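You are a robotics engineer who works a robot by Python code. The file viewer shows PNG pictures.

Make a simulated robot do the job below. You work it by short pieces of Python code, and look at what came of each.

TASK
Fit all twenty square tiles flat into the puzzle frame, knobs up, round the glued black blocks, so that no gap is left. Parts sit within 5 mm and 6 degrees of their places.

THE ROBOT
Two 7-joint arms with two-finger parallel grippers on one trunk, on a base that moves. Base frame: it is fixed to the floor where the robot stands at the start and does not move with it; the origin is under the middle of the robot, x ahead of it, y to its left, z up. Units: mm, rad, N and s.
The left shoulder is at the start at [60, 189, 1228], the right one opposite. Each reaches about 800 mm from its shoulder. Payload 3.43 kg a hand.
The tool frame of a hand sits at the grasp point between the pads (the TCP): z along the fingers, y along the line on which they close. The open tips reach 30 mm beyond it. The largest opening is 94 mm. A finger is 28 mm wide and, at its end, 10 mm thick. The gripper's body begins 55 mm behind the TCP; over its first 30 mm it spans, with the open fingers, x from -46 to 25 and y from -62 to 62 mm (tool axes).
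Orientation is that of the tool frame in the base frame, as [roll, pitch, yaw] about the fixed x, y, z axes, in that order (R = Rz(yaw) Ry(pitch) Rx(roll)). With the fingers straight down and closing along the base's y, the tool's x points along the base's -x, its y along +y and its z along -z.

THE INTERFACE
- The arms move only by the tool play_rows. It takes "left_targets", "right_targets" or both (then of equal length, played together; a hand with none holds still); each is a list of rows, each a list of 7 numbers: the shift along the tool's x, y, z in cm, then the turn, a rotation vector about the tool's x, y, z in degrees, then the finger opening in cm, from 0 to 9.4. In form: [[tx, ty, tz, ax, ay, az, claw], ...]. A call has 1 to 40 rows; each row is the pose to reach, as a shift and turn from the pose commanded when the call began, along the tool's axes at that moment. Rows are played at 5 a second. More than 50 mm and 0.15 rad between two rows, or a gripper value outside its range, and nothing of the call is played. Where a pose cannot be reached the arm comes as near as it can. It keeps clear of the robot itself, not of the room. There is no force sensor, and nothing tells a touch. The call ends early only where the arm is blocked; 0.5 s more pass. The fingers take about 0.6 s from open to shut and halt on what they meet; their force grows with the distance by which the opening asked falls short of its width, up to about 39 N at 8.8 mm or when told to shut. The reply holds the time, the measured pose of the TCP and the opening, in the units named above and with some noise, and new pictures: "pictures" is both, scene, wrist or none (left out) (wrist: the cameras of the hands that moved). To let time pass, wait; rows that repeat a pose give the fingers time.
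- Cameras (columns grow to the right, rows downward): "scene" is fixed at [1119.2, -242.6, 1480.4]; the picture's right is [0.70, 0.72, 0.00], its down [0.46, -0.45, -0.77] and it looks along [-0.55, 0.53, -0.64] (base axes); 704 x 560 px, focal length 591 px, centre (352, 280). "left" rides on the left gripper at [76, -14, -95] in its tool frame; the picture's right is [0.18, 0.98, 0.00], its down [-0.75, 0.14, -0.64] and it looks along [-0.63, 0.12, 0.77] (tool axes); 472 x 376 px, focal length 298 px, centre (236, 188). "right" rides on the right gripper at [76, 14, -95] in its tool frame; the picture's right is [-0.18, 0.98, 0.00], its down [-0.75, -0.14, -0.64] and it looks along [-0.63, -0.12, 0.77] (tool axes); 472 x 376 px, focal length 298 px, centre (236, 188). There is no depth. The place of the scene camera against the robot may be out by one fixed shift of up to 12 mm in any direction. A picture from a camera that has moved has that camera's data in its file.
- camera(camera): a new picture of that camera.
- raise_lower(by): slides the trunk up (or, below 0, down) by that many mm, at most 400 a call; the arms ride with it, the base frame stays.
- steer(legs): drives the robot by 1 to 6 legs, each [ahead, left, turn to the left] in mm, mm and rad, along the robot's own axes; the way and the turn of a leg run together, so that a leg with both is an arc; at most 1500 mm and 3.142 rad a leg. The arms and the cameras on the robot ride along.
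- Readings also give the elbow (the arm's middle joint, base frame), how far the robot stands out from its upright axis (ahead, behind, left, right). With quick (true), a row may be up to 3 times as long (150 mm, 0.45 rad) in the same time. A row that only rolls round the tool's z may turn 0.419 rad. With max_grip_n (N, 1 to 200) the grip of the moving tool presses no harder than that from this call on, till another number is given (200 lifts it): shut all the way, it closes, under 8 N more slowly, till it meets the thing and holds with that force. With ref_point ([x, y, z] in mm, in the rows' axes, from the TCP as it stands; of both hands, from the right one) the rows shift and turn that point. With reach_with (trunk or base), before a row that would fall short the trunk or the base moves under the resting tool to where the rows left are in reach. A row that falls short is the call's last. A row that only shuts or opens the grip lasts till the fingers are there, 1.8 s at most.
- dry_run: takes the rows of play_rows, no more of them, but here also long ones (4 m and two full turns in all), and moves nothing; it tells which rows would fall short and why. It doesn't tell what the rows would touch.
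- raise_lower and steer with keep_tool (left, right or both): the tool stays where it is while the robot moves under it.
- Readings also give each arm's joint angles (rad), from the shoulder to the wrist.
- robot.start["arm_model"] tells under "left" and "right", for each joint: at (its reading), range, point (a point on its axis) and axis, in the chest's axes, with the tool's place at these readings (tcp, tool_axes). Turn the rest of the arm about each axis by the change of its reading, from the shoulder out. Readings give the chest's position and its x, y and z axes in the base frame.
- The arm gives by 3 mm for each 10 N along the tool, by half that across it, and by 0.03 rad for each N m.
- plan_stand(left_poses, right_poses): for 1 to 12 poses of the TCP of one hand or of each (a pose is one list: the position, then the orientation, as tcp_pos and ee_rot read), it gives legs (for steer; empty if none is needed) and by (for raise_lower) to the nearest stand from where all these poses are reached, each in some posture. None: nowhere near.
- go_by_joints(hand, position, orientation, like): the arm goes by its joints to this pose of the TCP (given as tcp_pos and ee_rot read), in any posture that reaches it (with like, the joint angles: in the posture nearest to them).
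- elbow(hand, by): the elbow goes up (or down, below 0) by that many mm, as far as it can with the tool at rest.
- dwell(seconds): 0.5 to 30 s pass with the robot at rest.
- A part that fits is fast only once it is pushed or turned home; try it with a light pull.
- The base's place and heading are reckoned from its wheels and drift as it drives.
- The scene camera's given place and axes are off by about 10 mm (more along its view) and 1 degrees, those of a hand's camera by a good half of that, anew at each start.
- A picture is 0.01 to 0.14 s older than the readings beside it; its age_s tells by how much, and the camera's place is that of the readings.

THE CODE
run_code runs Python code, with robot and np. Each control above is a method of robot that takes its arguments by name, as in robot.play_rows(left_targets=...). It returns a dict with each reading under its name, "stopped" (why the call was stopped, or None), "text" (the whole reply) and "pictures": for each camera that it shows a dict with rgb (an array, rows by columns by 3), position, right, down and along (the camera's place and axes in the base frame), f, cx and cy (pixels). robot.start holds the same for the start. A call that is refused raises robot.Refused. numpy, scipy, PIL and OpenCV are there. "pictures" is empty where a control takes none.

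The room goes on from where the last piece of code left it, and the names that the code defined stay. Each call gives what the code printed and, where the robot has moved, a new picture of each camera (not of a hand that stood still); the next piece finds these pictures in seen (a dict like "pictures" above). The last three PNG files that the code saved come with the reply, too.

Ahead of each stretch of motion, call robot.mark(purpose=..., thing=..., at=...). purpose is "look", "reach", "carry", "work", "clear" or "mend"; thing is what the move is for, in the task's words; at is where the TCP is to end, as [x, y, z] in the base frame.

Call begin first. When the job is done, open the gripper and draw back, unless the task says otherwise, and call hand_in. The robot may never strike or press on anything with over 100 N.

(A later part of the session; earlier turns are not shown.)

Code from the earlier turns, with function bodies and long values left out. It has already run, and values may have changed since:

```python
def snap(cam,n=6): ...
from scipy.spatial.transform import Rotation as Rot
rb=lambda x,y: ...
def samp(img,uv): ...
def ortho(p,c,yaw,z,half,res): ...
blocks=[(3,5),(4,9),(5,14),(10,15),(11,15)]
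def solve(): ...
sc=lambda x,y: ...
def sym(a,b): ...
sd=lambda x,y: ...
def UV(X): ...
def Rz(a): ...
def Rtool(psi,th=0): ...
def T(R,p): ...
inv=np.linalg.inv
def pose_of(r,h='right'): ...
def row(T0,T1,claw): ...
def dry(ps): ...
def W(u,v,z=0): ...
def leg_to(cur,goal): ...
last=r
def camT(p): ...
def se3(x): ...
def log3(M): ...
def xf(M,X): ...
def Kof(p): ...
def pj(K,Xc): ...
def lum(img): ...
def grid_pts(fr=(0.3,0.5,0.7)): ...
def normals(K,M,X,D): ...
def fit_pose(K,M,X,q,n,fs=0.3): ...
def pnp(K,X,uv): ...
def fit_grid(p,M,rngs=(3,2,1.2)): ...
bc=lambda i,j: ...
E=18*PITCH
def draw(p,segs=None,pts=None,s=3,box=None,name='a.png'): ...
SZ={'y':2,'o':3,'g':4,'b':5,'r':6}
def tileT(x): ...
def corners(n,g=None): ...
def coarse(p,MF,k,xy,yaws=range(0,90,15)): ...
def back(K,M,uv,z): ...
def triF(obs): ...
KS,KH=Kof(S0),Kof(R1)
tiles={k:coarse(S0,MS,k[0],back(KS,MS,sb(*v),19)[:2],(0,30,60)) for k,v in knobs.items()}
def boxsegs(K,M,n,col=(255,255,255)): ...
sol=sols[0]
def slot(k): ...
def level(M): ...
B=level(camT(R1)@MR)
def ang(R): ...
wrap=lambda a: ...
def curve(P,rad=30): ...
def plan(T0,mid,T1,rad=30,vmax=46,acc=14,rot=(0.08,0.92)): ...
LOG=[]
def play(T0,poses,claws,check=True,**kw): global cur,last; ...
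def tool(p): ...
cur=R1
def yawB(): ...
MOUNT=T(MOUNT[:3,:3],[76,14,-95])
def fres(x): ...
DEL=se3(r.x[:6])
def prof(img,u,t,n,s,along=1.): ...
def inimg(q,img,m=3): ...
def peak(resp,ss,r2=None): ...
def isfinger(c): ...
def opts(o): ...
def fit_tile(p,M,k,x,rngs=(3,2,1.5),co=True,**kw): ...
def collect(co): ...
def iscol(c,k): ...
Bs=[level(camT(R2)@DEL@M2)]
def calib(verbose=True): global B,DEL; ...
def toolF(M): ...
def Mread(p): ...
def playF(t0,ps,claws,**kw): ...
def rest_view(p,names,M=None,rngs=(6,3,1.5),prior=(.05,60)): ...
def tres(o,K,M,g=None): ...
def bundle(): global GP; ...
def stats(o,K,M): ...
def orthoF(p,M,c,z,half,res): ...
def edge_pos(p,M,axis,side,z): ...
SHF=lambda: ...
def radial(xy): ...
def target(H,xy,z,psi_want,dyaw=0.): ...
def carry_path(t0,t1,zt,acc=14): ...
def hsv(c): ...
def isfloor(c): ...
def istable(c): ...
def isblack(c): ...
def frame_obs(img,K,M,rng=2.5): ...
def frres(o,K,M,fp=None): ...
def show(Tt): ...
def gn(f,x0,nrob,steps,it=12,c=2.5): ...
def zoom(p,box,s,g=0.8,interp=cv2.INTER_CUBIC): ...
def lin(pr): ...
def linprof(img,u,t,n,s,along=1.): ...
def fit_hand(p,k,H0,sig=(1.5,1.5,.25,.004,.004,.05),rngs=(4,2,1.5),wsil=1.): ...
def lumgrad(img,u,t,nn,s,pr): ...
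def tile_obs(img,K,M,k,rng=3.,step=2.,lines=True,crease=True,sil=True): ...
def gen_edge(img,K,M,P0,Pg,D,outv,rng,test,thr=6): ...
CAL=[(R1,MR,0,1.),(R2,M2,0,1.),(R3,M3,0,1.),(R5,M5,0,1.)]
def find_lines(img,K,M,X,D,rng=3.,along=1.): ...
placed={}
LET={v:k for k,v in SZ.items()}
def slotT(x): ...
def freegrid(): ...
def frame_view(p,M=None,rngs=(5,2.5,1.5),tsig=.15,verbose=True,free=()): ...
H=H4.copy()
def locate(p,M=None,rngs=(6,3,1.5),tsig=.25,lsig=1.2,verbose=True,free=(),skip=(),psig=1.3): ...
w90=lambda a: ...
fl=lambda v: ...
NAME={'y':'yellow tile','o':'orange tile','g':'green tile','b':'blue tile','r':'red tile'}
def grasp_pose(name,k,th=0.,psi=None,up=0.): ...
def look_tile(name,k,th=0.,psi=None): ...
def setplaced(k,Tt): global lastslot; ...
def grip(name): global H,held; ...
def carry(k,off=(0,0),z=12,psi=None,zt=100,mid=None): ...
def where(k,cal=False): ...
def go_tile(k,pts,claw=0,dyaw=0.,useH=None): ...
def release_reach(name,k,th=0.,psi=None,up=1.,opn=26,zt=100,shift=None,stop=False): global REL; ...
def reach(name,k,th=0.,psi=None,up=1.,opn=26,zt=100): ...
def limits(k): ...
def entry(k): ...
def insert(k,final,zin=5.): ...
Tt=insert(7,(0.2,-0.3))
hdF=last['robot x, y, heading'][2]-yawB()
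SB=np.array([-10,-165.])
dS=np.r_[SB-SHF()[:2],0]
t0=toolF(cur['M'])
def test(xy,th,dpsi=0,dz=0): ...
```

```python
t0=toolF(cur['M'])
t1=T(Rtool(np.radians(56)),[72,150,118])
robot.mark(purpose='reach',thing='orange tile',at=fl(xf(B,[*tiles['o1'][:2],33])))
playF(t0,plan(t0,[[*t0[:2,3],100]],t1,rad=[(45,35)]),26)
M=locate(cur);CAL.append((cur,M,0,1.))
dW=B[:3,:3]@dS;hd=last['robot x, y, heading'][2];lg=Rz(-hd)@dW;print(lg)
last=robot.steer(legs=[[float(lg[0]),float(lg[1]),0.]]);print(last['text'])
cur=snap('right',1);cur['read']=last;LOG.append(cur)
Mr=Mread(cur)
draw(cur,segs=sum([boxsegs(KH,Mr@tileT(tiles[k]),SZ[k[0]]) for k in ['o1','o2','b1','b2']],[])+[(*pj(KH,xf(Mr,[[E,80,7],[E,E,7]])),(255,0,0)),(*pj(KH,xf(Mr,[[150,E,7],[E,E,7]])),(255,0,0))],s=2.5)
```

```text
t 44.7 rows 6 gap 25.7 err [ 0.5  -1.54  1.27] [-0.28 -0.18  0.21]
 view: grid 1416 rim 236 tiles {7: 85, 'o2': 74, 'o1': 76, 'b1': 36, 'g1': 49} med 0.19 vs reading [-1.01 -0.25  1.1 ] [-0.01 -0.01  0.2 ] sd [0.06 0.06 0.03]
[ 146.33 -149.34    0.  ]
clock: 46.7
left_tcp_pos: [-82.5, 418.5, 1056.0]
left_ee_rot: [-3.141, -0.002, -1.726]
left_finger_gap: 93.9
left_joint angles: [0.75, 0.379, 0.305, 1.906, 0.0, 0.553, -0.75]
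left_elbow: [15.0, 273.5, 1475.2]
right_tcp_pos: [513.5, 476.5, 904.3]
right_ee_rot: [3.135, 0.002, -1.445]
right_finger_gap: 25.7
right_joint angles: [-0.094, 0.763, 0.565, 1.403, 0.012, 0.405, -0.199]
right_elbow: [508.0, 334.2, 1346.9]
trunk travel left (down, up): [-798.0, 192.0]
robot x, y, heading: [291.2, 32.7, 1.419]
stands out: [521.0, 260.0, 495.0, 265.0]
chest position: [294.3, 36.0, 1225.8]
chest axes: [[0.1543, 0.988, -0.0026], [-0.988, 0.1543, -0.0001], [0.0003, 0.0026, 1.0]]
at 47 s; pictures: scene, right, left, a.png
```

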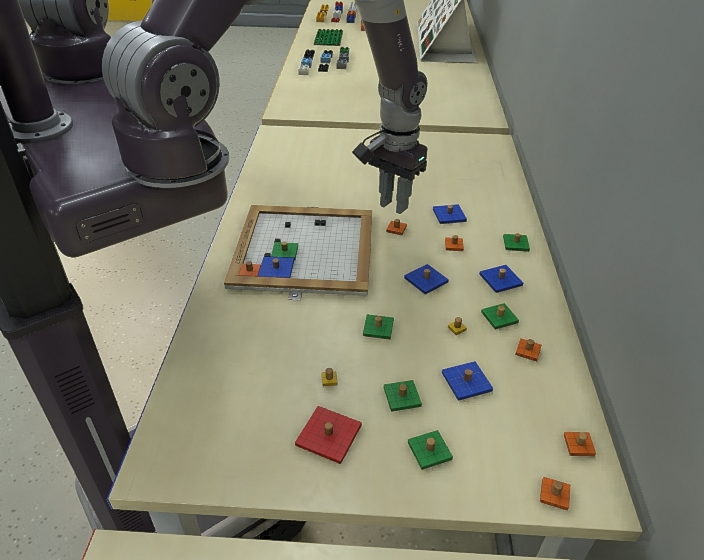

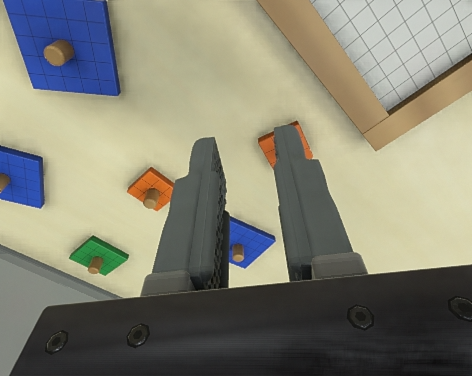

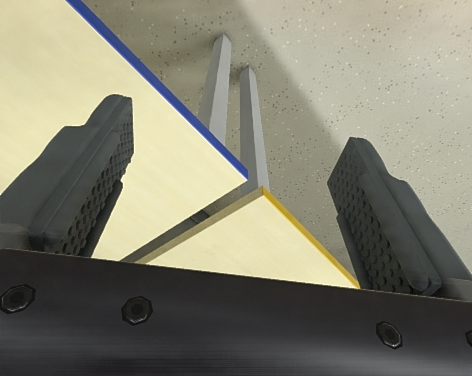

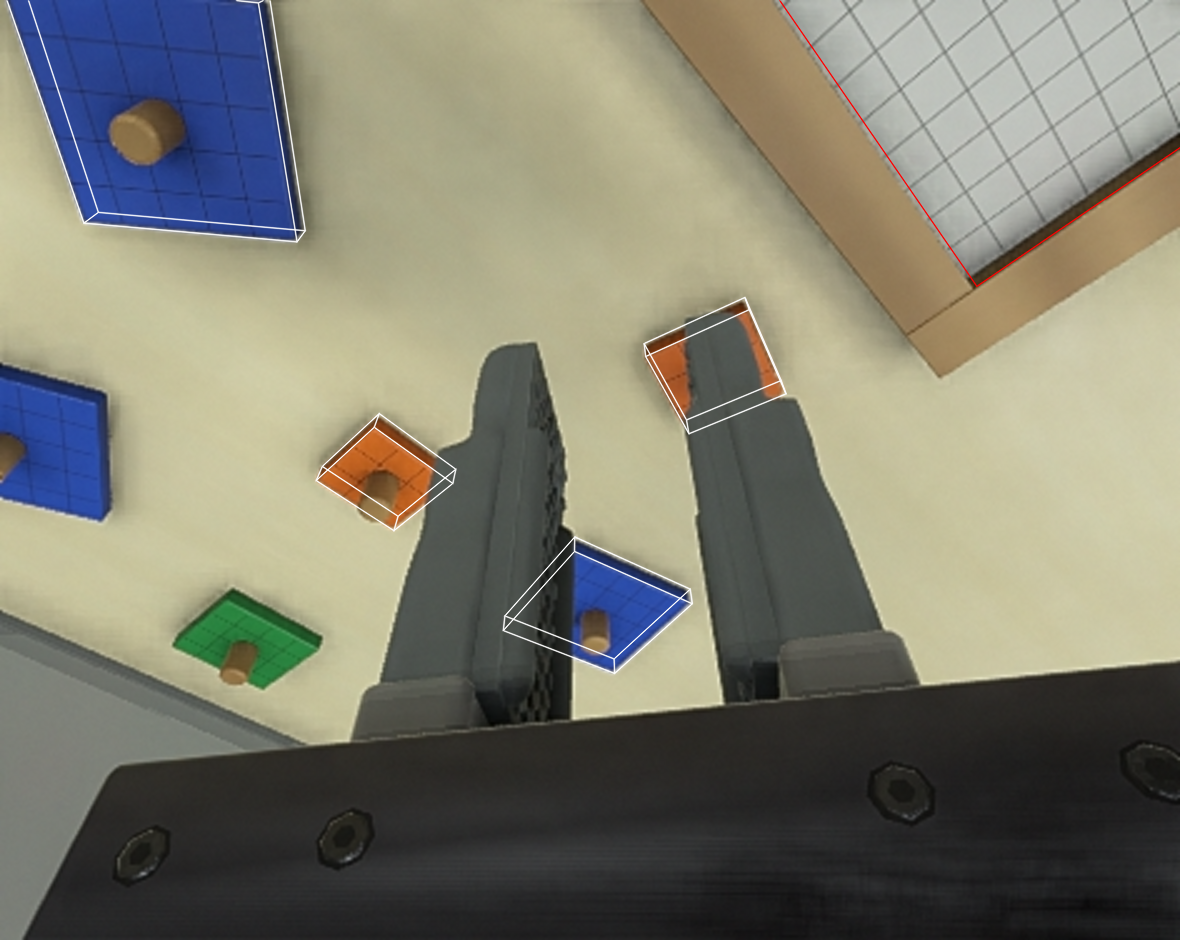

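```python
M=locate(cur,psig=5)
Bs.append(B.copy());CAL.append((cur,M,1,1.));calib()
M=locate(cur,M=M,rngs=(2,1.5))
for kk,v in cur['tl'].items():
    if isinstance(kk,str): print(kk,(v-tiles[kk])*[1,1,57]);tiles[kk]=v
t0=toolF(M);t1=grasp_pose('o1',1,up=1.);print(np.degrees(ang(t1[:3,:3])),SHF())
ps=plan(t0,[t1[:3,3]+[0,0,55]],t1,rad=[(50,48)])
playF(t0,ps,[26]+[32]*(len(ps)-1))
look_tile('o1',1)
```

```text
view: grid 200 rim 76 tiles {'o2': 81, 'b3': 150, 'b2': 256, 'o1': 49, 'b1': 123, 'g1': 146} med 0.37 vs reading [-0.44  1.18 -0.11] [ 0.15 -0.07  0.05] sd [0.11 0.15 0.08]
DEL [-6.68 -5.62  0.66] [ 0.15  0.48 -0.67] cam [ 81.05   8.16 -90.88] B [388.87 192.79 787.92] 41.44708538458959 finger 0.8597026054135313
   [ 0.89 -0.47 -0.55] [ 0.05  0.01 -0.1 ]
   [ 0.91 -0.8  -0.23] [ 0.13 -0.   -0.03]
   [-0.17 -0.93 -1.14] [-0.02 -0.14 -0.  ]
   [-0.51  0.7   0.59] [-0.03  0.07  0.  ]
   [-0.28 -0.9   0.89] [-0.11 -0.04  0.14]
   [-0. -0.  0.] [0.01 0.14 0.  ]
 view: grid 200 rim 76 tiles {'o2': 81, 'b3': 150, 'b2': 256, 'o1': 49, 'b1': 123, 'g1': 146} med 0.37 vs reading [ 0.04  0.3  -0.03] [ 0.14 -0.03 -0.01] sd [0.1  0.15 0.08]
o2 [-0.35  0.21 -0.21]
b3 [-0.49  0.36  0.25]
b2 [-0.31  0.28  0.03]
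o1 [-0.25  0.08  0.15]
b1 [-0.42  0.16 -0.07]
g1 [-0.26  0.13  0.02]
[58.54  0.  ] [  -8.25 -163.61  437.75]
t 48.3 rows 6 gap 31.6 err [0.23 0.11 0.33] [-0.2  -0.3  -0.02]
 view: grid 36 rim 22 tiles {'o2': 98, 'o1': 65, 'b1': 13, 'g1': 54} med 0.2 vs reading [-0.04  0.04  0.82] [-0.03 -0.01 -0.04] sd [0.12 0.16 0.1 ]
 to grasp (tool axes) [-0.99 -0.24  1.11] [ 0.23  0.13 -0.  ]
at 48 s; pictures: scene, right
```

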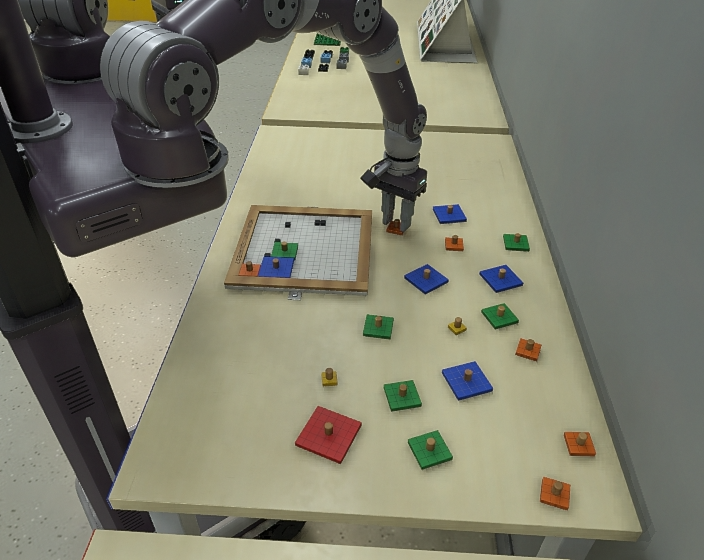

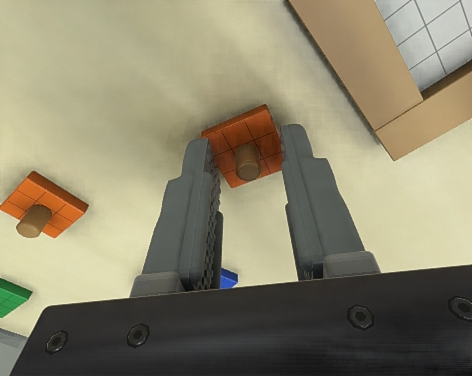

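```python
grip('o1')
carry(1,(0,28))
Tt=go_tile(1,[[0,28,10],[0,28,8.5],[0,28,4.5]])
if Tt[2,3]<5.8:
    Tt=go_tile(1,[[-1.1,27,2.5],[-1.1,24,1.5],[-1.1,20,1.2],[-.9,12,1.2],[-.7,4,1],[-.6,0,.4],[-.6,-.7,0]])
draw(cur,pts=opts(cur['ho']),s=4,box=(110,0,410,230))
```

```text
t 49.9 rows 1 gap 11.1 err [-0.48 -0.26 -0.05] [0.19 0.45 0.02]
 in hand [-1.5  -0.03 42.13] moved [0.06 0.61 0.16] [-0.02 -0.04  0.09] [(0, 16, 0.02, 0.13), (2, 4, -0.03, 0.06), (3, 6, 0.05, 0.03)]
place heading [74.44  0.14] radial 82.73878658081416 218.49835056007987
t 52.5 rows 11 gap 11.1 err [1.66 0.56 2.36] [ 0.08 -0.17  0.07]
 view: grid 958 rim 133 tiles {0: 36, 5: 210, 7: 91} med 0.19 vs reading [ 0.71 -1.14  2.21] [0.03 0.   0.06] sd [0.06 0.05 0.03]
 TILE off [ 0.46 26.41] z 12.68 yaw -0.02 tilt [-0.14  0.33] | refit off [ 0.47 26.41] z 12.68 yaw -0.29 tilt [-0.14  0.33] lines 6
t 53.5 rows 3 gap 11.1 err [-2.3  -0.85 -1.32] [ 0.09 -0.15 -0.33]
 aim [0, 28, 4.5]
 view: grid 881 rim 127 tiles {0: 33, 5: 210, 7: 91} med 0.2 vs reading [-0.02  0.89  1.13] [ 0.02  0.07 -0.07] sd [0.05 0.05 0.03]
 TILE off [ 0.58 29.53] z 3.66 yaw 0.46 tilt [-0.09 -0.12] | refit off [ 0.6  29.53] z 3.66 yaw 0.20 tilt [-0.1  -0.12] lines 6
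t 55.3 rows 7 gap 11.1 err [-0.35  1.54 -1.15] [ 0.26 -0.42  0.27]
 aim [-0.6, -0.7, 0]
 view: grid 777 rim 124 tiles {0: 44, 5: 199, 7: 50} med 0.2 vs reading [ 0.33 -0.02  0.39] [ 0.01  0.06 -0.08] sd [0.07 0.05 0.04]
 TILE off [-0.92  1.19] z 1.20 yaw -0.01 tilt [-0.34 -0.33] | refit off [-0.74  1.19] z 1.20 yaw -0.33 tilt [-0.34 -0.34] lines 6
at 55 s; pictures: scene, right, a.png
```

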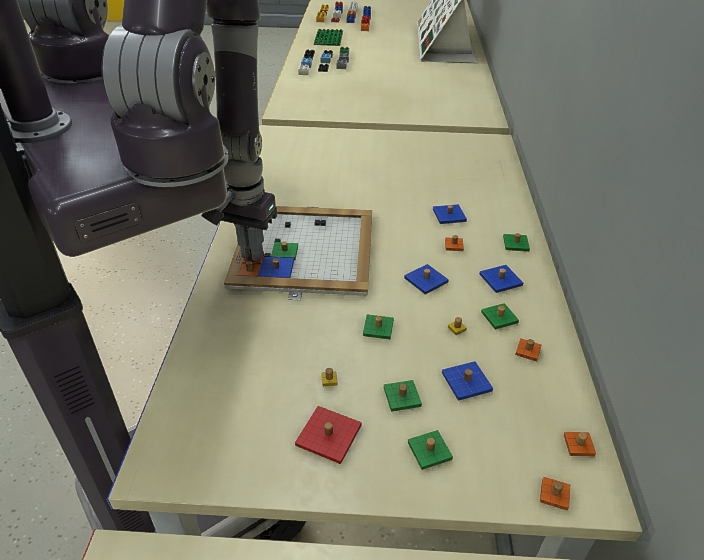

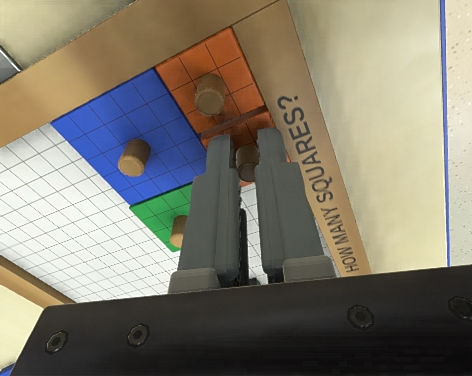

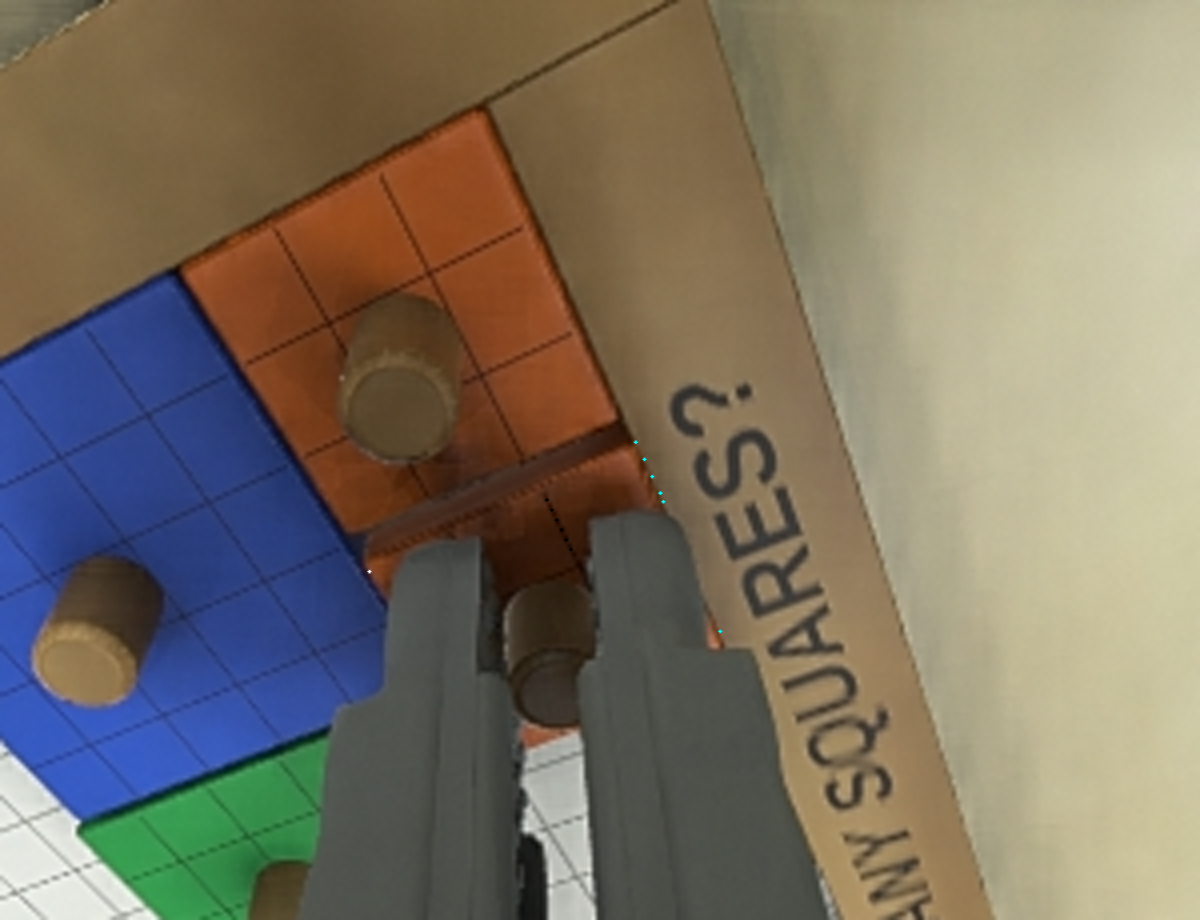

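```python
CMD=toolF(cur['M']).copy();ERR=[]
def playF(t0,ps,claws,**kw):
    global CMD
    A=tool(cur)@inv(t0);r=play(A@t0,[A@p for p in ps],claws,**kw)
    prev=CMD;CMD=CMD@inv(t0)@ps[-1];cur['cmd']=CMD.copy();cur['step']=CMD[:3,3]-prev[:3,3];return r
def errlog(n=10):
    for p in LOG[-n:]:
        if 'cmd' in p and 'M' in p:
            a=toolF(p['M']);tip=lambda t:xf(t,[0,0,40.]);d=tip(a)-tip(p['cmd']);r_,dist=radial(a[:3,3]);Rr=Rz(-r_)
            print('%5.1f r=%3.0f step(r,t,z)'%(p['read']['clock'],dist),(Rr@p['step']).round(1),'err',(Rr@d).round(2),'rot',np.degrees(Rr@Rot.from_matrix(a[:3,:3]@p['cmd'][:3,:3].T).as_rotvec()).round(2))
Tt=go_tile(1,[[-.7,-.2,.6],[-.7,-1.,0]])
errlog()
```

```text
t 55.9 rows 2 gap 11.1 err [ 0.08 -0.15  1.31] [ 0.09  0.15 -0.22]
 aim [-0.7, -1.0, 0]
 view: grid 751 rim 112 tiles {0: 44, 5: 198, 7: 50} med 0.2 vs reading [ 0.21 -0.88  1.24] [ 0.03  0.02 -0.18] sd [0.07 0.05 0.04]
 TILE off [-0.87 -0.97] z -0.07 yaw 0.48 tilt [0.03 0.12] | refit off [-0.74 -0.97] z -0.08 yaw -0.09 tilt [0.02 0.1 ] lines 6
 55.9 r=217 step(r,t,z) [-1.9 -0.6 -1.2] err [ 0.03 -0.01 -0.07] rot [0.01 0.11 0.16]
at 56 s; pictures: scene
```

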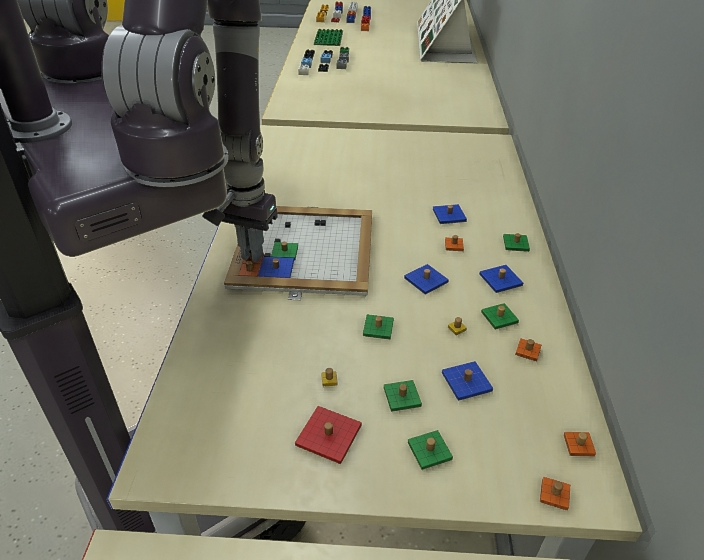

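```python
def pick_psi(name,k):
    x=tiles[name];r1=radial(x)[0];r2=radial(slot(k))[0];best=None
    for p2 in np.radians(np.arange(33,58,2.)):
        p1=r1+w90(p2+x[2]-r1);c=abs(p1-r1)**2+abs(p2-r2)**2*.5+.3*abs(p1-p2)
        if best is None or c<best[0]: best=(c,p1,p2)
    return best[1]
def carry(k,off=(0,0),z=12,psi=None,zt=100):
    t0=toolF(cur['M']);t1=target(H,slot(k)+off,z,np.radians(45) if psi is None else psi)
    print('place heading',np.degrees(ang(t1[:3,:3])),'radial',np.degrees(radial(slot(k))[0]),radial(slot(k))[1])
    robot.mark(purpose='carry',thing=NAME[held[0]],at=fl(xf(B,t1[:3,3]-[0,0,z])))
    up=lambda d:T(t1[:3,:3],t1[:3,3]+[0,0,d])
    playF(t0,carry_path(t0,up(6),zt+4)+[up(2.5),t1],0)
    return where(k,True)
setplaced(1,Tt)
release_reach('g3',2,psi=pick_psi('g3',2))
errlog(3)
```

```text
grasp heading [33.03  0.  ] radial 12.169575885106362 278.5299986925031
t 56.7 rows 1 gap 25.7 err [1.07 0.66 0.74] [-0.54  0.24  0.01]
 view: grid 386 rim 77 tiles {0: 13, 5: 77, 7: 11} med 0.27 vs reading [ 0.07 -1.1   1.25] [ 0.05  0.1  -0.09] sd [0.55 0.91 0.76]
 released 1 off [-0.74 -0.97] -0.09
t 59.2 rows 11 gap 31.9 err [-0.2   0.29 -0.15] [-0.09  0.11  0.14]
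 view: grid 0 rim 11 tiles {'g3': 139, 'b2': 8, 'b4': 168} med 0.33 vs reading [ 1.17 -1.17  2.11] [-0.09 -0.03 -0.06] sd [0.69 0.28 0.22]
 to grasp (tool axes) [-0.43  0.81  1.6 ] [ 0.16 -0.24  0.  ]
 55.9 r=218 step(r,t,z) [-1.9 -0.5 -1.2] err [ 0.03 -0.01 -0.07] rot [0.01 0.11 0.16]
 56.7 r=217 step(r,t,z) [-0.  0.  0.] err [-0.87  1.02 -0.64] rot [0.46 0.29 0.18]
 59.2 r=277 step(r,t,z) [ 204.4 -205.4   -6.1] err [-1.03 -0.17 -1.51] rot [-0.06  0.81  0.14]
at 59 s; pictures: scene, right
```

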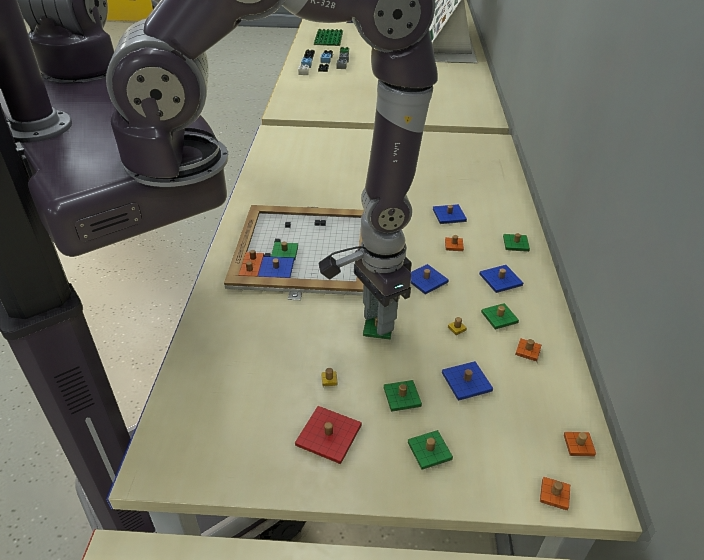

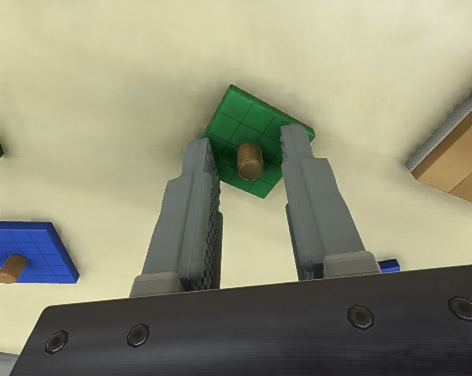

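```python
CAL=[c for c in CAL if c[0] is not REL]
M=locate(REL,free=(1,));print(REL['tl'].get(1,[0,0,0])[:2]-slot(1))
if 1 in REL['tl']: placed[1]=REL['tl'][1]
grip('g3')
carry(2,entry(2))
Tt=insert(2,(0,-0.5))
errlog(5)
draw(cur,pts=opts(cur['ho']),s=4,box=(110,0,410,230))
```

```text
view: grid 805 rim 94 tiles {0: 42, 5: 178, 7: 22, 1: 11} med 0.17 vs reading [ 0.77 -0.02  2.21] [ 0.06  0.08 -0.09] sd [0.07 0.05 0.04]
[-0.73 -1.22]
t 60.5 rows 1 gap 10.9 err [ 0.36  0.64 -1.54] [ 0.32 -0.2   0.08]
 in hand [-0.09  0.01 42.83] moved [-0.49 -0.22 -0.05] [0.07 0.2  0.79] [(0, 61, 0.01, 0.14), (2, 26, -0.02, 0.15), (3, 48, 0.14, 0.3)]
slot 2 lo [-0.8 -0.8] hi [0.8 9. ] entry [0.  1.2]
place heading [38.21 -0.13] radial 82.57654274169538 263.02799535514674
t 63.7 rows 14 gap 10.9 err [ 1.91 -0.4   0.88] [-0.03  0.2   0.01]
 view: grid 906 rim 179 tiles {0: 46, 5: 196, 7: 52, 1: 43} med 0.21 vs reading [ 2.17 -1.89  0.96] [ 0.06 -0.   -0.11] sd [0.06 0.06 0.03]
 TILE off [ 0.29 -0.04] z 9.99 yaw -0.15 tilt [-0.28  0.19] | refit off [0.32 0.08] z 9.95 yaw 0.07 tilt [-0.19  0.28] lines 44
slot 2 lo [-0.8 -0.8] hi [0.8 9. ] entry [0.  1.2]
t 64.6 rows 3 gap 10.9 err [-0.29  0.01  0.47] [-0.12 -0.2  -0.16]
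 aim [np.float64(0.0), np.float64(1.2), 5.0]
 view: grid 891 rim 139 tiles {0: 46, 5: 197, 7: 54, 1: 43} med 0.21 vs reading [ 1.2  -1.97  1.19] [ 0.06  0.12 -0.09] sd [0.06 0.06 0.03]
 TILE off [-0.1   1.94] z 4.78 yaw -0.12 tilt [-0.23 -0.21] | refit off [-0.16  2.02] z 4.85 yaw 0.11 tilt [-0.08 -0.09] lines 43
t 65.3 rows 2 gap 10.9 err [-1.16 -1.44 -0.78] [-0.01 -0.21  0.02]
 aim [np.float64(0.0), np.float64(-0.5), 0]
 view: grid 857 rim 146 tiles {0: 45, 5: 197, 7: 52, 1: 42} med 0.21 vs reading [ 0.46 -0.9   1.53] [-0.01  0.04 -0.01] sd [0.06 0.06 0.03]
 TILE off [ 0.47 -0.66] z 0.17 yaw -0.15 tilt [-0.24 -0.24] | refit off [ 0.59 -0.5 ] z 0.04 yaw 0.08 tilt [-0.2  -0.22] lines 45
SEATED
 59.2 r=277 step(r,t,z) [ 205.  -204.8   -6.1] err [-1.03 -0.17 -1.51] rot [-0.06  0.81  0.14]
 60.5 r=277 step(r,t,z) [ 0. -0.  0.] err [-1.03 -0.17 -1.51] rot [-0.06  0.81  0.14]
 63.7 r=263 step(r,t,z) [170.4 260.6  17.9] err [-2.22  0.64 -1.13] rot [ 0.44  0.48 -0.01]
 64.6 r=264 step(r,t,z) [ 0.9  0.3 -4.9] err [-1.43  0.87 -1.39] rot [0.32 0.34 0.09]
 65.3 r=262 step(r,t,z) [-2.4 -0.6 -4.9] err [-1.49  0.47 -1.13] rot [0.24 0.22 0.17]
at 65 s; pictures: scene, right, a.png
```

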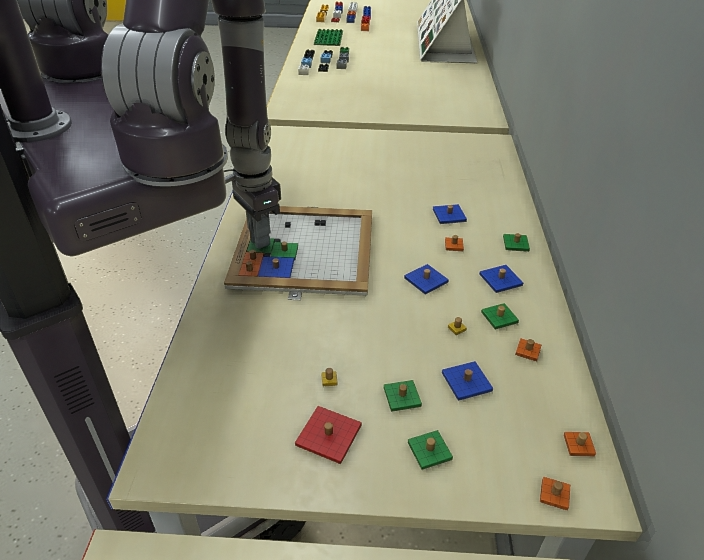

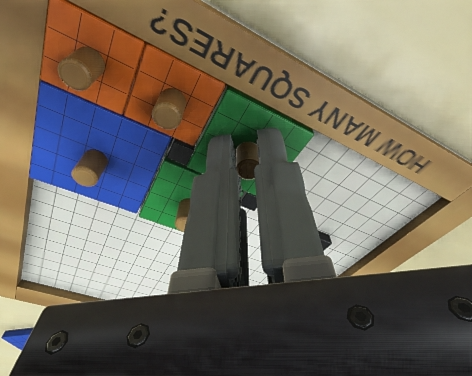

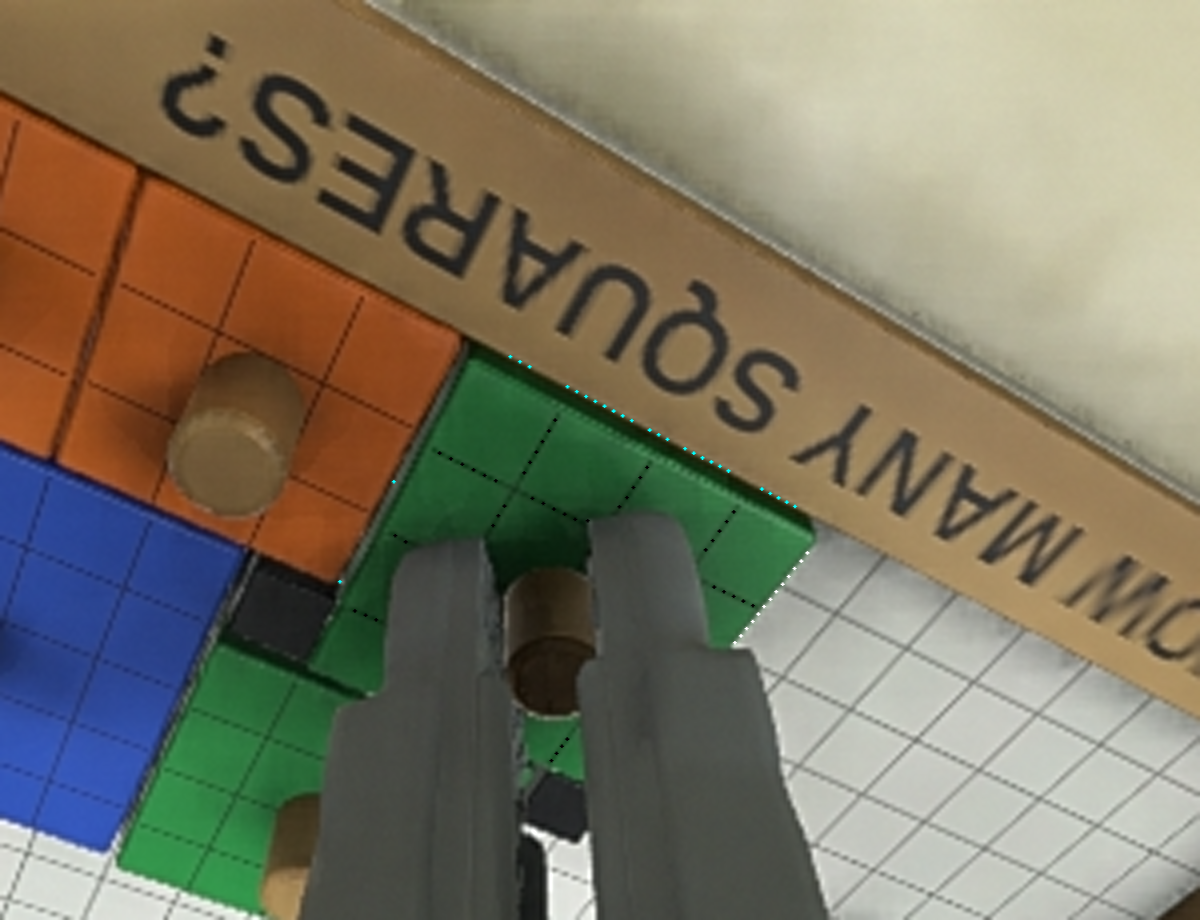

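```python
_locate=locate
def locate(p,M=None,rngs=(6,3,1.5),**kw):
    if M is not None and rngs==(3,2,1.5): rngs=(4,3,2,1.5)
    return _locate(p,M,rngs,**kw)
def ok_to_grip(e): return abs(e[0])<3.5 and abs(e[1])<3 and -2.5<e[2]<2.2
def cycle(name,k,final,th=0.,psi=None,zin=5.,ppsi=None):
    e=release_reach(name,k,th=np.radians(th),psi=pick_psi(name,k) if psi is None and th==0 else psi,up=.5)
    if not ok_to_grip(e): print('CHECK GRASP');return
    grip(name);carry(k,entry(k),psi=ppsi);Tt=insert(k,final,zin);errlog(4)
    draw(cur,pts=opts(cur['ho']),s=3.5,box=(80,0,420,250));return Tt
calib()
Tt=cycle('b2',3,(-.1,-.5))
```

```text
DEL [-6.64 -5.65  0.78] [ 0.14  0.46 -0.64] cam [ 80.99   8.19 -90.77] B [387.73 192.91 786.31] 41.414219327727466 finger 0.906567510314602
   [-0.16 -0.88 -1.14] [-0.02 -0.14 -0.  ]
   [-0.5   0.75  0.59] [-0.03  0.06  0.01]
   [-0.26 -0.82  0.89] [-0.11 -0.04  0.14]
   [ 0.1  -0.96 -1.52] [ 0.01  0.13 -0.01]
   [-0.06 -0.32  0.96] [-0.04  0.02  0.03]
   [0.43 1.18 0.54] [ 0.06  0.06 -0.09]
grasp heading [7.3 0. ] radial 28.66255685077288 405.7470200074907
t 65.9 rows 1 gap 25.9 err [-0.22 -0.02 -0.35] [ 0.05  0.05 -0.01]
 view: grid 844 rim 133 tiles {0: 46, 5: 200, 7: 36, 1: 41, 2: 71} med 0.22 vs reading [-0.51  0.42  0.5 ] [-0.    0.03 -0.02] sd [0.06 0.06 0.03]
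 released 2 off [ 0.32 -0.67] 0.14
t 68.7 rows 12 gap 31.9 err [ 2.1  -2.27 -0.59] [-0.16  0.29 -0.1 ]
 view: grid 0 rim 0 tiles {'o3': 26, 'g2': 68, 'o2': 85, 'b3': 39, 'b2': 194, 'y1': 34} med 0.22 vs reading [-0.18  0.48  0.34] [ 0.05 -0.01 -0.01] sd [0.53 0.42 0.33]
 to grasp (tool axes) [-1.86  1.51  0.98] [ 0.17 -0.24  0.  ]
t 70.2 rows 1 gap 10.9 err [ 0.33  1.36 -0.42] [ 0.35 -0.41 -0.02]
 in hand [-1.96 -0.02 41.85] moved [-0.    0.14  0.32] [ 0.02 -0.09  0.04] [(0, 65, -0.02, 0.16), (2, 34, -0.07, 0.12), (3, 102, 0.0, 0.15)]
slot 3 lo [-0.8 -0.8] hi [0.8 9. ] entry [0.  1.2]
place heading [56.9  -0.31] radial 82.87132806839253 318.4471186733012
t 73.5 rows 14 gap 10.9 err [-2.55 -0.82 -0.81] [-0.06  0.08  0.24]
 view: grid 862 rim 96 tiles {5: 43, 7: 114, 2: 113} med 0.16 vs reading [-0.48  0.98 -0.06] [ 0.    0.09 -0.11] sd [0.06 0.05 0.04]
 TILE off [1.46 3.41] z 9.68 yaw -0.36 tilt [-0.3   0.34] | refit off [1.49 3.56] z 9.44 yaw -0.34 tilt [-0.24  0.29] lines 107
slot 3 lo [-0.8 -0.8] hi [0.8 9. ] entry [0.  1.2]
t 74.4 rows 3 gap 10.9 err [-1.08  0.13  0.54] [-0.24  0.07 -0.15]
 aim [np.float64(0.0), np.float64(1.2), 5.0]
 view: grid 838 rim 84 tiles {5: 38, 7: 114, 2: 115} med 0.15 vs reading [0.23 1.37 0.41] [-0.02  0.04 -0.1 ] sd [0.06 0.05 0.04]
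 TILE off [0.24 1.2 ] z 4.79 yaw 0.16 tilt [ 0.21 -0.03] | refit off [0.27 1.32] z 4.59 yaw 0.17 tilt [ 0.24 -0.04] lines 108
t 75.1 rows 2 gap 10.9 err [-0.22 -1.45 -0.4 ] [-0.18  0.03 -0.09]
 aim [np.float64(-0.1), np.float64(-0.5), 0]
 view: grid 814 rim 69 tiles {5: 38, 7: 113, 2: 119} med 0.15 vs reading [-1.03  1.43  0.67] [-0.12 -0.01 -0.08] sd [0.06 0.05 0.04]
 TILE off [-0.22 -0.56] z 0.62 yaw 0.13 tilt [ 0.22 -0.01] | refit off [-0.18 -0.42] z 0.39 yaw 0.14 tilt [ 0.24 -0.03] lines 106
SEATED
 70.2 r=404 step(r,t,z) [0. 0. 0.] err [-2.88 -1.15 -1.56] rot [0.17 0.52 0.36]
 73.5 r=320 step(r,t,z) [ 83.9 328.4  17.3] err [-2.22  0.87 -1.16] rot [ 0.17  0.46 -0.01]
 74.4 r=317 step(r,t,z) [-2.7  1.  -4.5] err [-2.07  0.62 -1.59] rot [0.46 0.42 0.18]
 75.1 r=315 step(r,t,z) [-1.8  0.3 -4.6] err [-2.06  0.73 -1.14] rot [0.71 0.43 0.32]
at 75 s; pictures: scene, right, a.png
```

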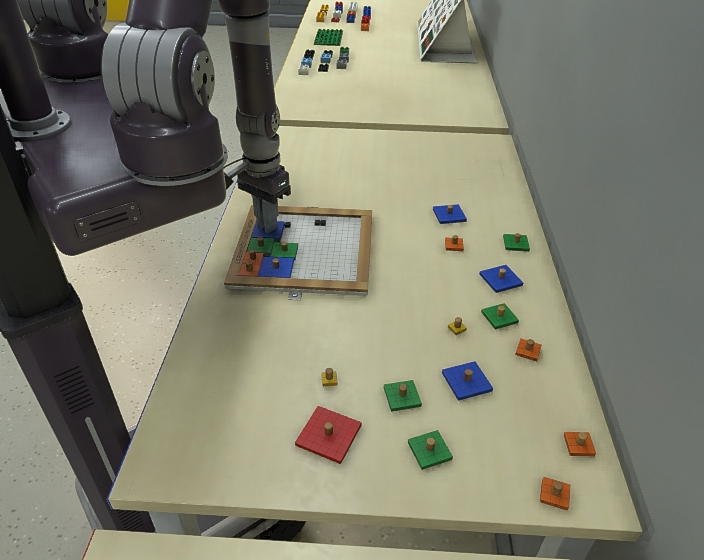

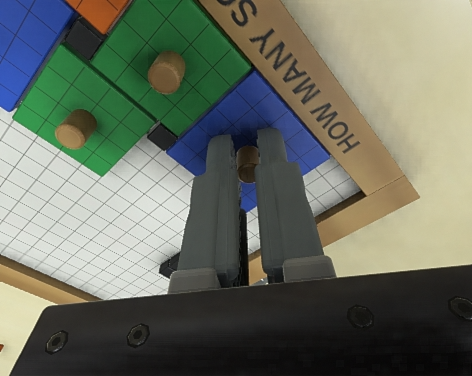

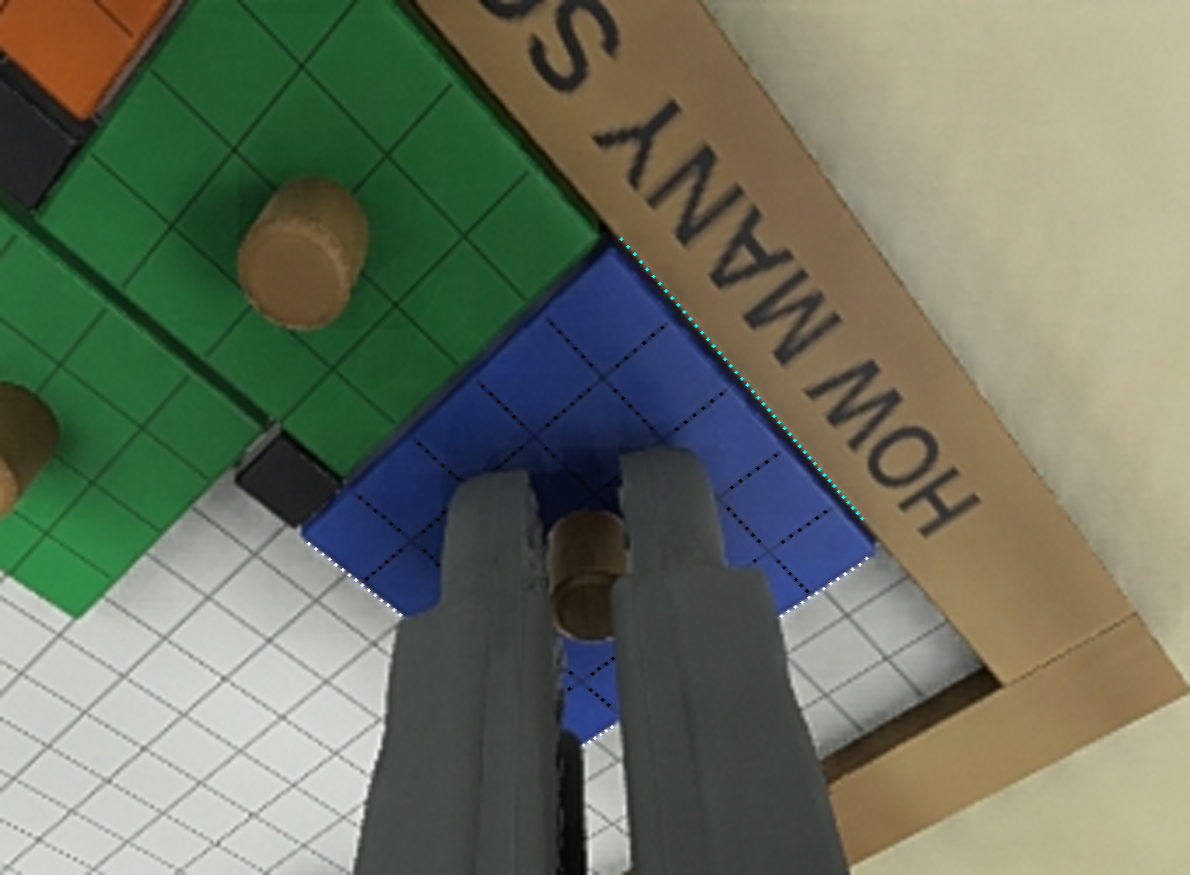

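```python
def recenter(n=14):
    global CMD
    L=[p for p in LOG if 'cmd' in p and 'M' in p and np.linalg.norm(p['step'])>.01][-n:]
    off=np.mean([Rot.from_matrix(p['cmd'][:3,:3].T@toolF(p['M'])[:3,:3]).as_rotvec() for p in L],0);print('cmd offset',np.degrees(off))
    D=se3(np.r_[0,0,0,off]);CMD=CMD@D
    for p in L: p['cmd']=p['cmd']@D
recenter()
def playF(t0,ps,claws,**kw):
    global CMD
    big=np.linalg.norm(ps[-1][:3,3]-t0[:3,3])>45
    dR=Rot.from_matrix(t0[:3,:3].T@CMD[:3,:3]).as_rotvec();n=len(ps)
    cs=[T(p[:3,:3]@Rot.from_rotvec(dR*(max(0,1-2*(i+1)/n) if big else 1)).as_matrix(),CMD[:3,3]+p[:3,3]-t0[:3,3]) for i,p in enumerate(ps)]
    A=tool(cur)@inv(CMD);r=play(A@CMD,[A@c for c in cs],claws,**kw)
    prev=CMD;CMD=cs[-1];cur['cmd']=CMD.copy();cur['step']=CMD[:3,3]-prev[:3,3];return r
def go_tile(k,pts,claw=0,level=False):
    t0=toolF(cur['M']);Hh=cur['H'];Tt=t0@Hh;c=slot(k)
    if level: ps=[target(Hh,c+p[:2],p[2],ang(t0[:3,:3])[0]) for p in np.array(pts,float)]
    else:
        yw=w90(np.arctan2(Tt[1,0],Tt[0,0]));yw=yw if abs(yw)>np.radians(.3) else 0.
        ps=[T(Rz(-yw)@Tt[:3,:3],[*(c+p[:2]),p[2]])@inv(Hh) for p in np.array(pts,float)]
    playF(t0,ps,claw,check=False)
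    print(' aim',np.round(pts[-1],2));return where(k)
Tt=cycle('o2',4,(-.6,0.))
```

```text
cmd offset [-0.09  0.52 -0.17]
grasp heading [52.17  0.  ] radial 36.474562601986214 518.1241056996734
t 75.7 rows 1 gap 26.1 err [ 2.12  0.22 -0.81] [ 0.12 -0.15  0.03]
 view: grid 768 rim 85 tiles {5: 41, 7: 113, 2: 119, 3: 112} med 0.18 vs reading [-0.78  0.7  -0.9 ] [-0.07  0.03  0.  ] sd [0.06 0.05 0.04]
 released 3 off [-0.19 -0.55] 0.39
t 78.8 rows 13 gap 31.7 err [-1.14 -0.71  1.89] [ 0.17  0.2  -0.11]
 view: grid 0 rim 0 tiles {'o2': 66, 'b3': 82, 'b1': 149, 'g1': 89} med 0.21 vs reading [ 0.07 -0.56  0.73] [-0.05 -0.03 -0.03] sd [0.6  0.47 0.4 ]
 to grasp (tool axes) [2.   0.54 0.09] [ 0.05 -0.17  0.  ]
t 80.1 rows 1 gap 10.8 err [ 0.26 -0.36 -2.82] [-0.07 -0.03  0.45]
 in hand [ 1.04 -0.13 40.92] moved [0.51 0.68 0.35] [-0.19  0.13  0.61] [(0, 36, -0.03, 0.09), (2, 12, 0.02, 0.17), (3, 12, 0.02, 0.12)]
slot 4 lo [-0.8  -1.31] hi [9.  0.8] entry [ 1.2  -0.25]
place heading [52.86  0.07] radial 85.80841377194913 364.90849012057373
t 83.3 rows 15 gap 10.8 err [2.49 1.1  2.35] [ 0.05  0.23 -0.21]
 view: grid 769 rim 144 tiles {7: 32, 2: 46, 3: 212} med 0.17 vs reading [-0.15 -0.06  0.1 ] [ 0.04 -0.03  0.02] sd [0.06 0.06 0.05]
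 TILE off [-1.02 -0.75] z 12.59 yaw 0.08 tilt [0.2  0.21] | refit off [-0.94 -0.69] z 12.61 yaw -0.07 tilt [0.21 0.27] lines 11
slot 4 lo [-0.8  -1.31] hi [9.  0.8] entry [ 1.2  -0.25]
t 84.2 rows 3 gap 10.8 err [-1.48  0.31 -1.33] [-0.03 -0.09 -0.18]
 aim [ 1.2  -0.25  5.  ]
 view: grid 733 rim 129 tiles {7: 19, 2: 43, 3: 210} med 0.17 vs reading [ 0.06  1.58 -0.58] [-0.05  0.11 -0.09] sd [0.06 0.05 0.05]
 TILE off [ 1.38 -0.  ] z 4.58 yaw 0.08 tilt [0.21 0.21] | refit off [1.48 0.04] z 4.61 yaw -0.17 tilt [0.22 0.24] lines 12
t 85.0 rows 2 gap 10.8 err [ 1.43 -1.38  1.35] [ 0.02  0.04 -0.07]
 aim [-0.6  0.   0. ]
 view: grid 713 rim 112 tiles {7: 9, 2: 49, 3: 207} med 0.18 vs reading [-0.94  0.14 -0.06] [-0.    0.11 -0.13] sd [0.06 0.05 0.05]
 TILE off [-0.52 -0.72] z 0.03 yaw 0.11 tilt [0.2  0.21] | refit off [-0.22 -0.76] z -0.01 yaw -0.82 tilt [0.15 0.03] lines 12
SEATED
 80.1 r=519 step(r,t,z) [ 0. -0.  0.] err [ 0.19 -1.77 -1.43] rot [0.01 0.18 0.28]
 83.3 r=364 step(r,t,z) [ 25.6 392.   19.9] err [-1.79  0.78 -0.85] rot [0.18 0.23 0.08]
 84.2 r=365 step(r,t,z) [ 0.6 -2.1 -7.6] err [-1.47  0.53 -1.24] rot [0.2  0.23 0.08]
 85.0 r=364 step(r,t,z) [-0.2  2.1 -4.6] err [-2.13  0.31 -1.19] rot [0.19 0.22 0.11]
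at 85 s; pictures: scene, right, a.png
```

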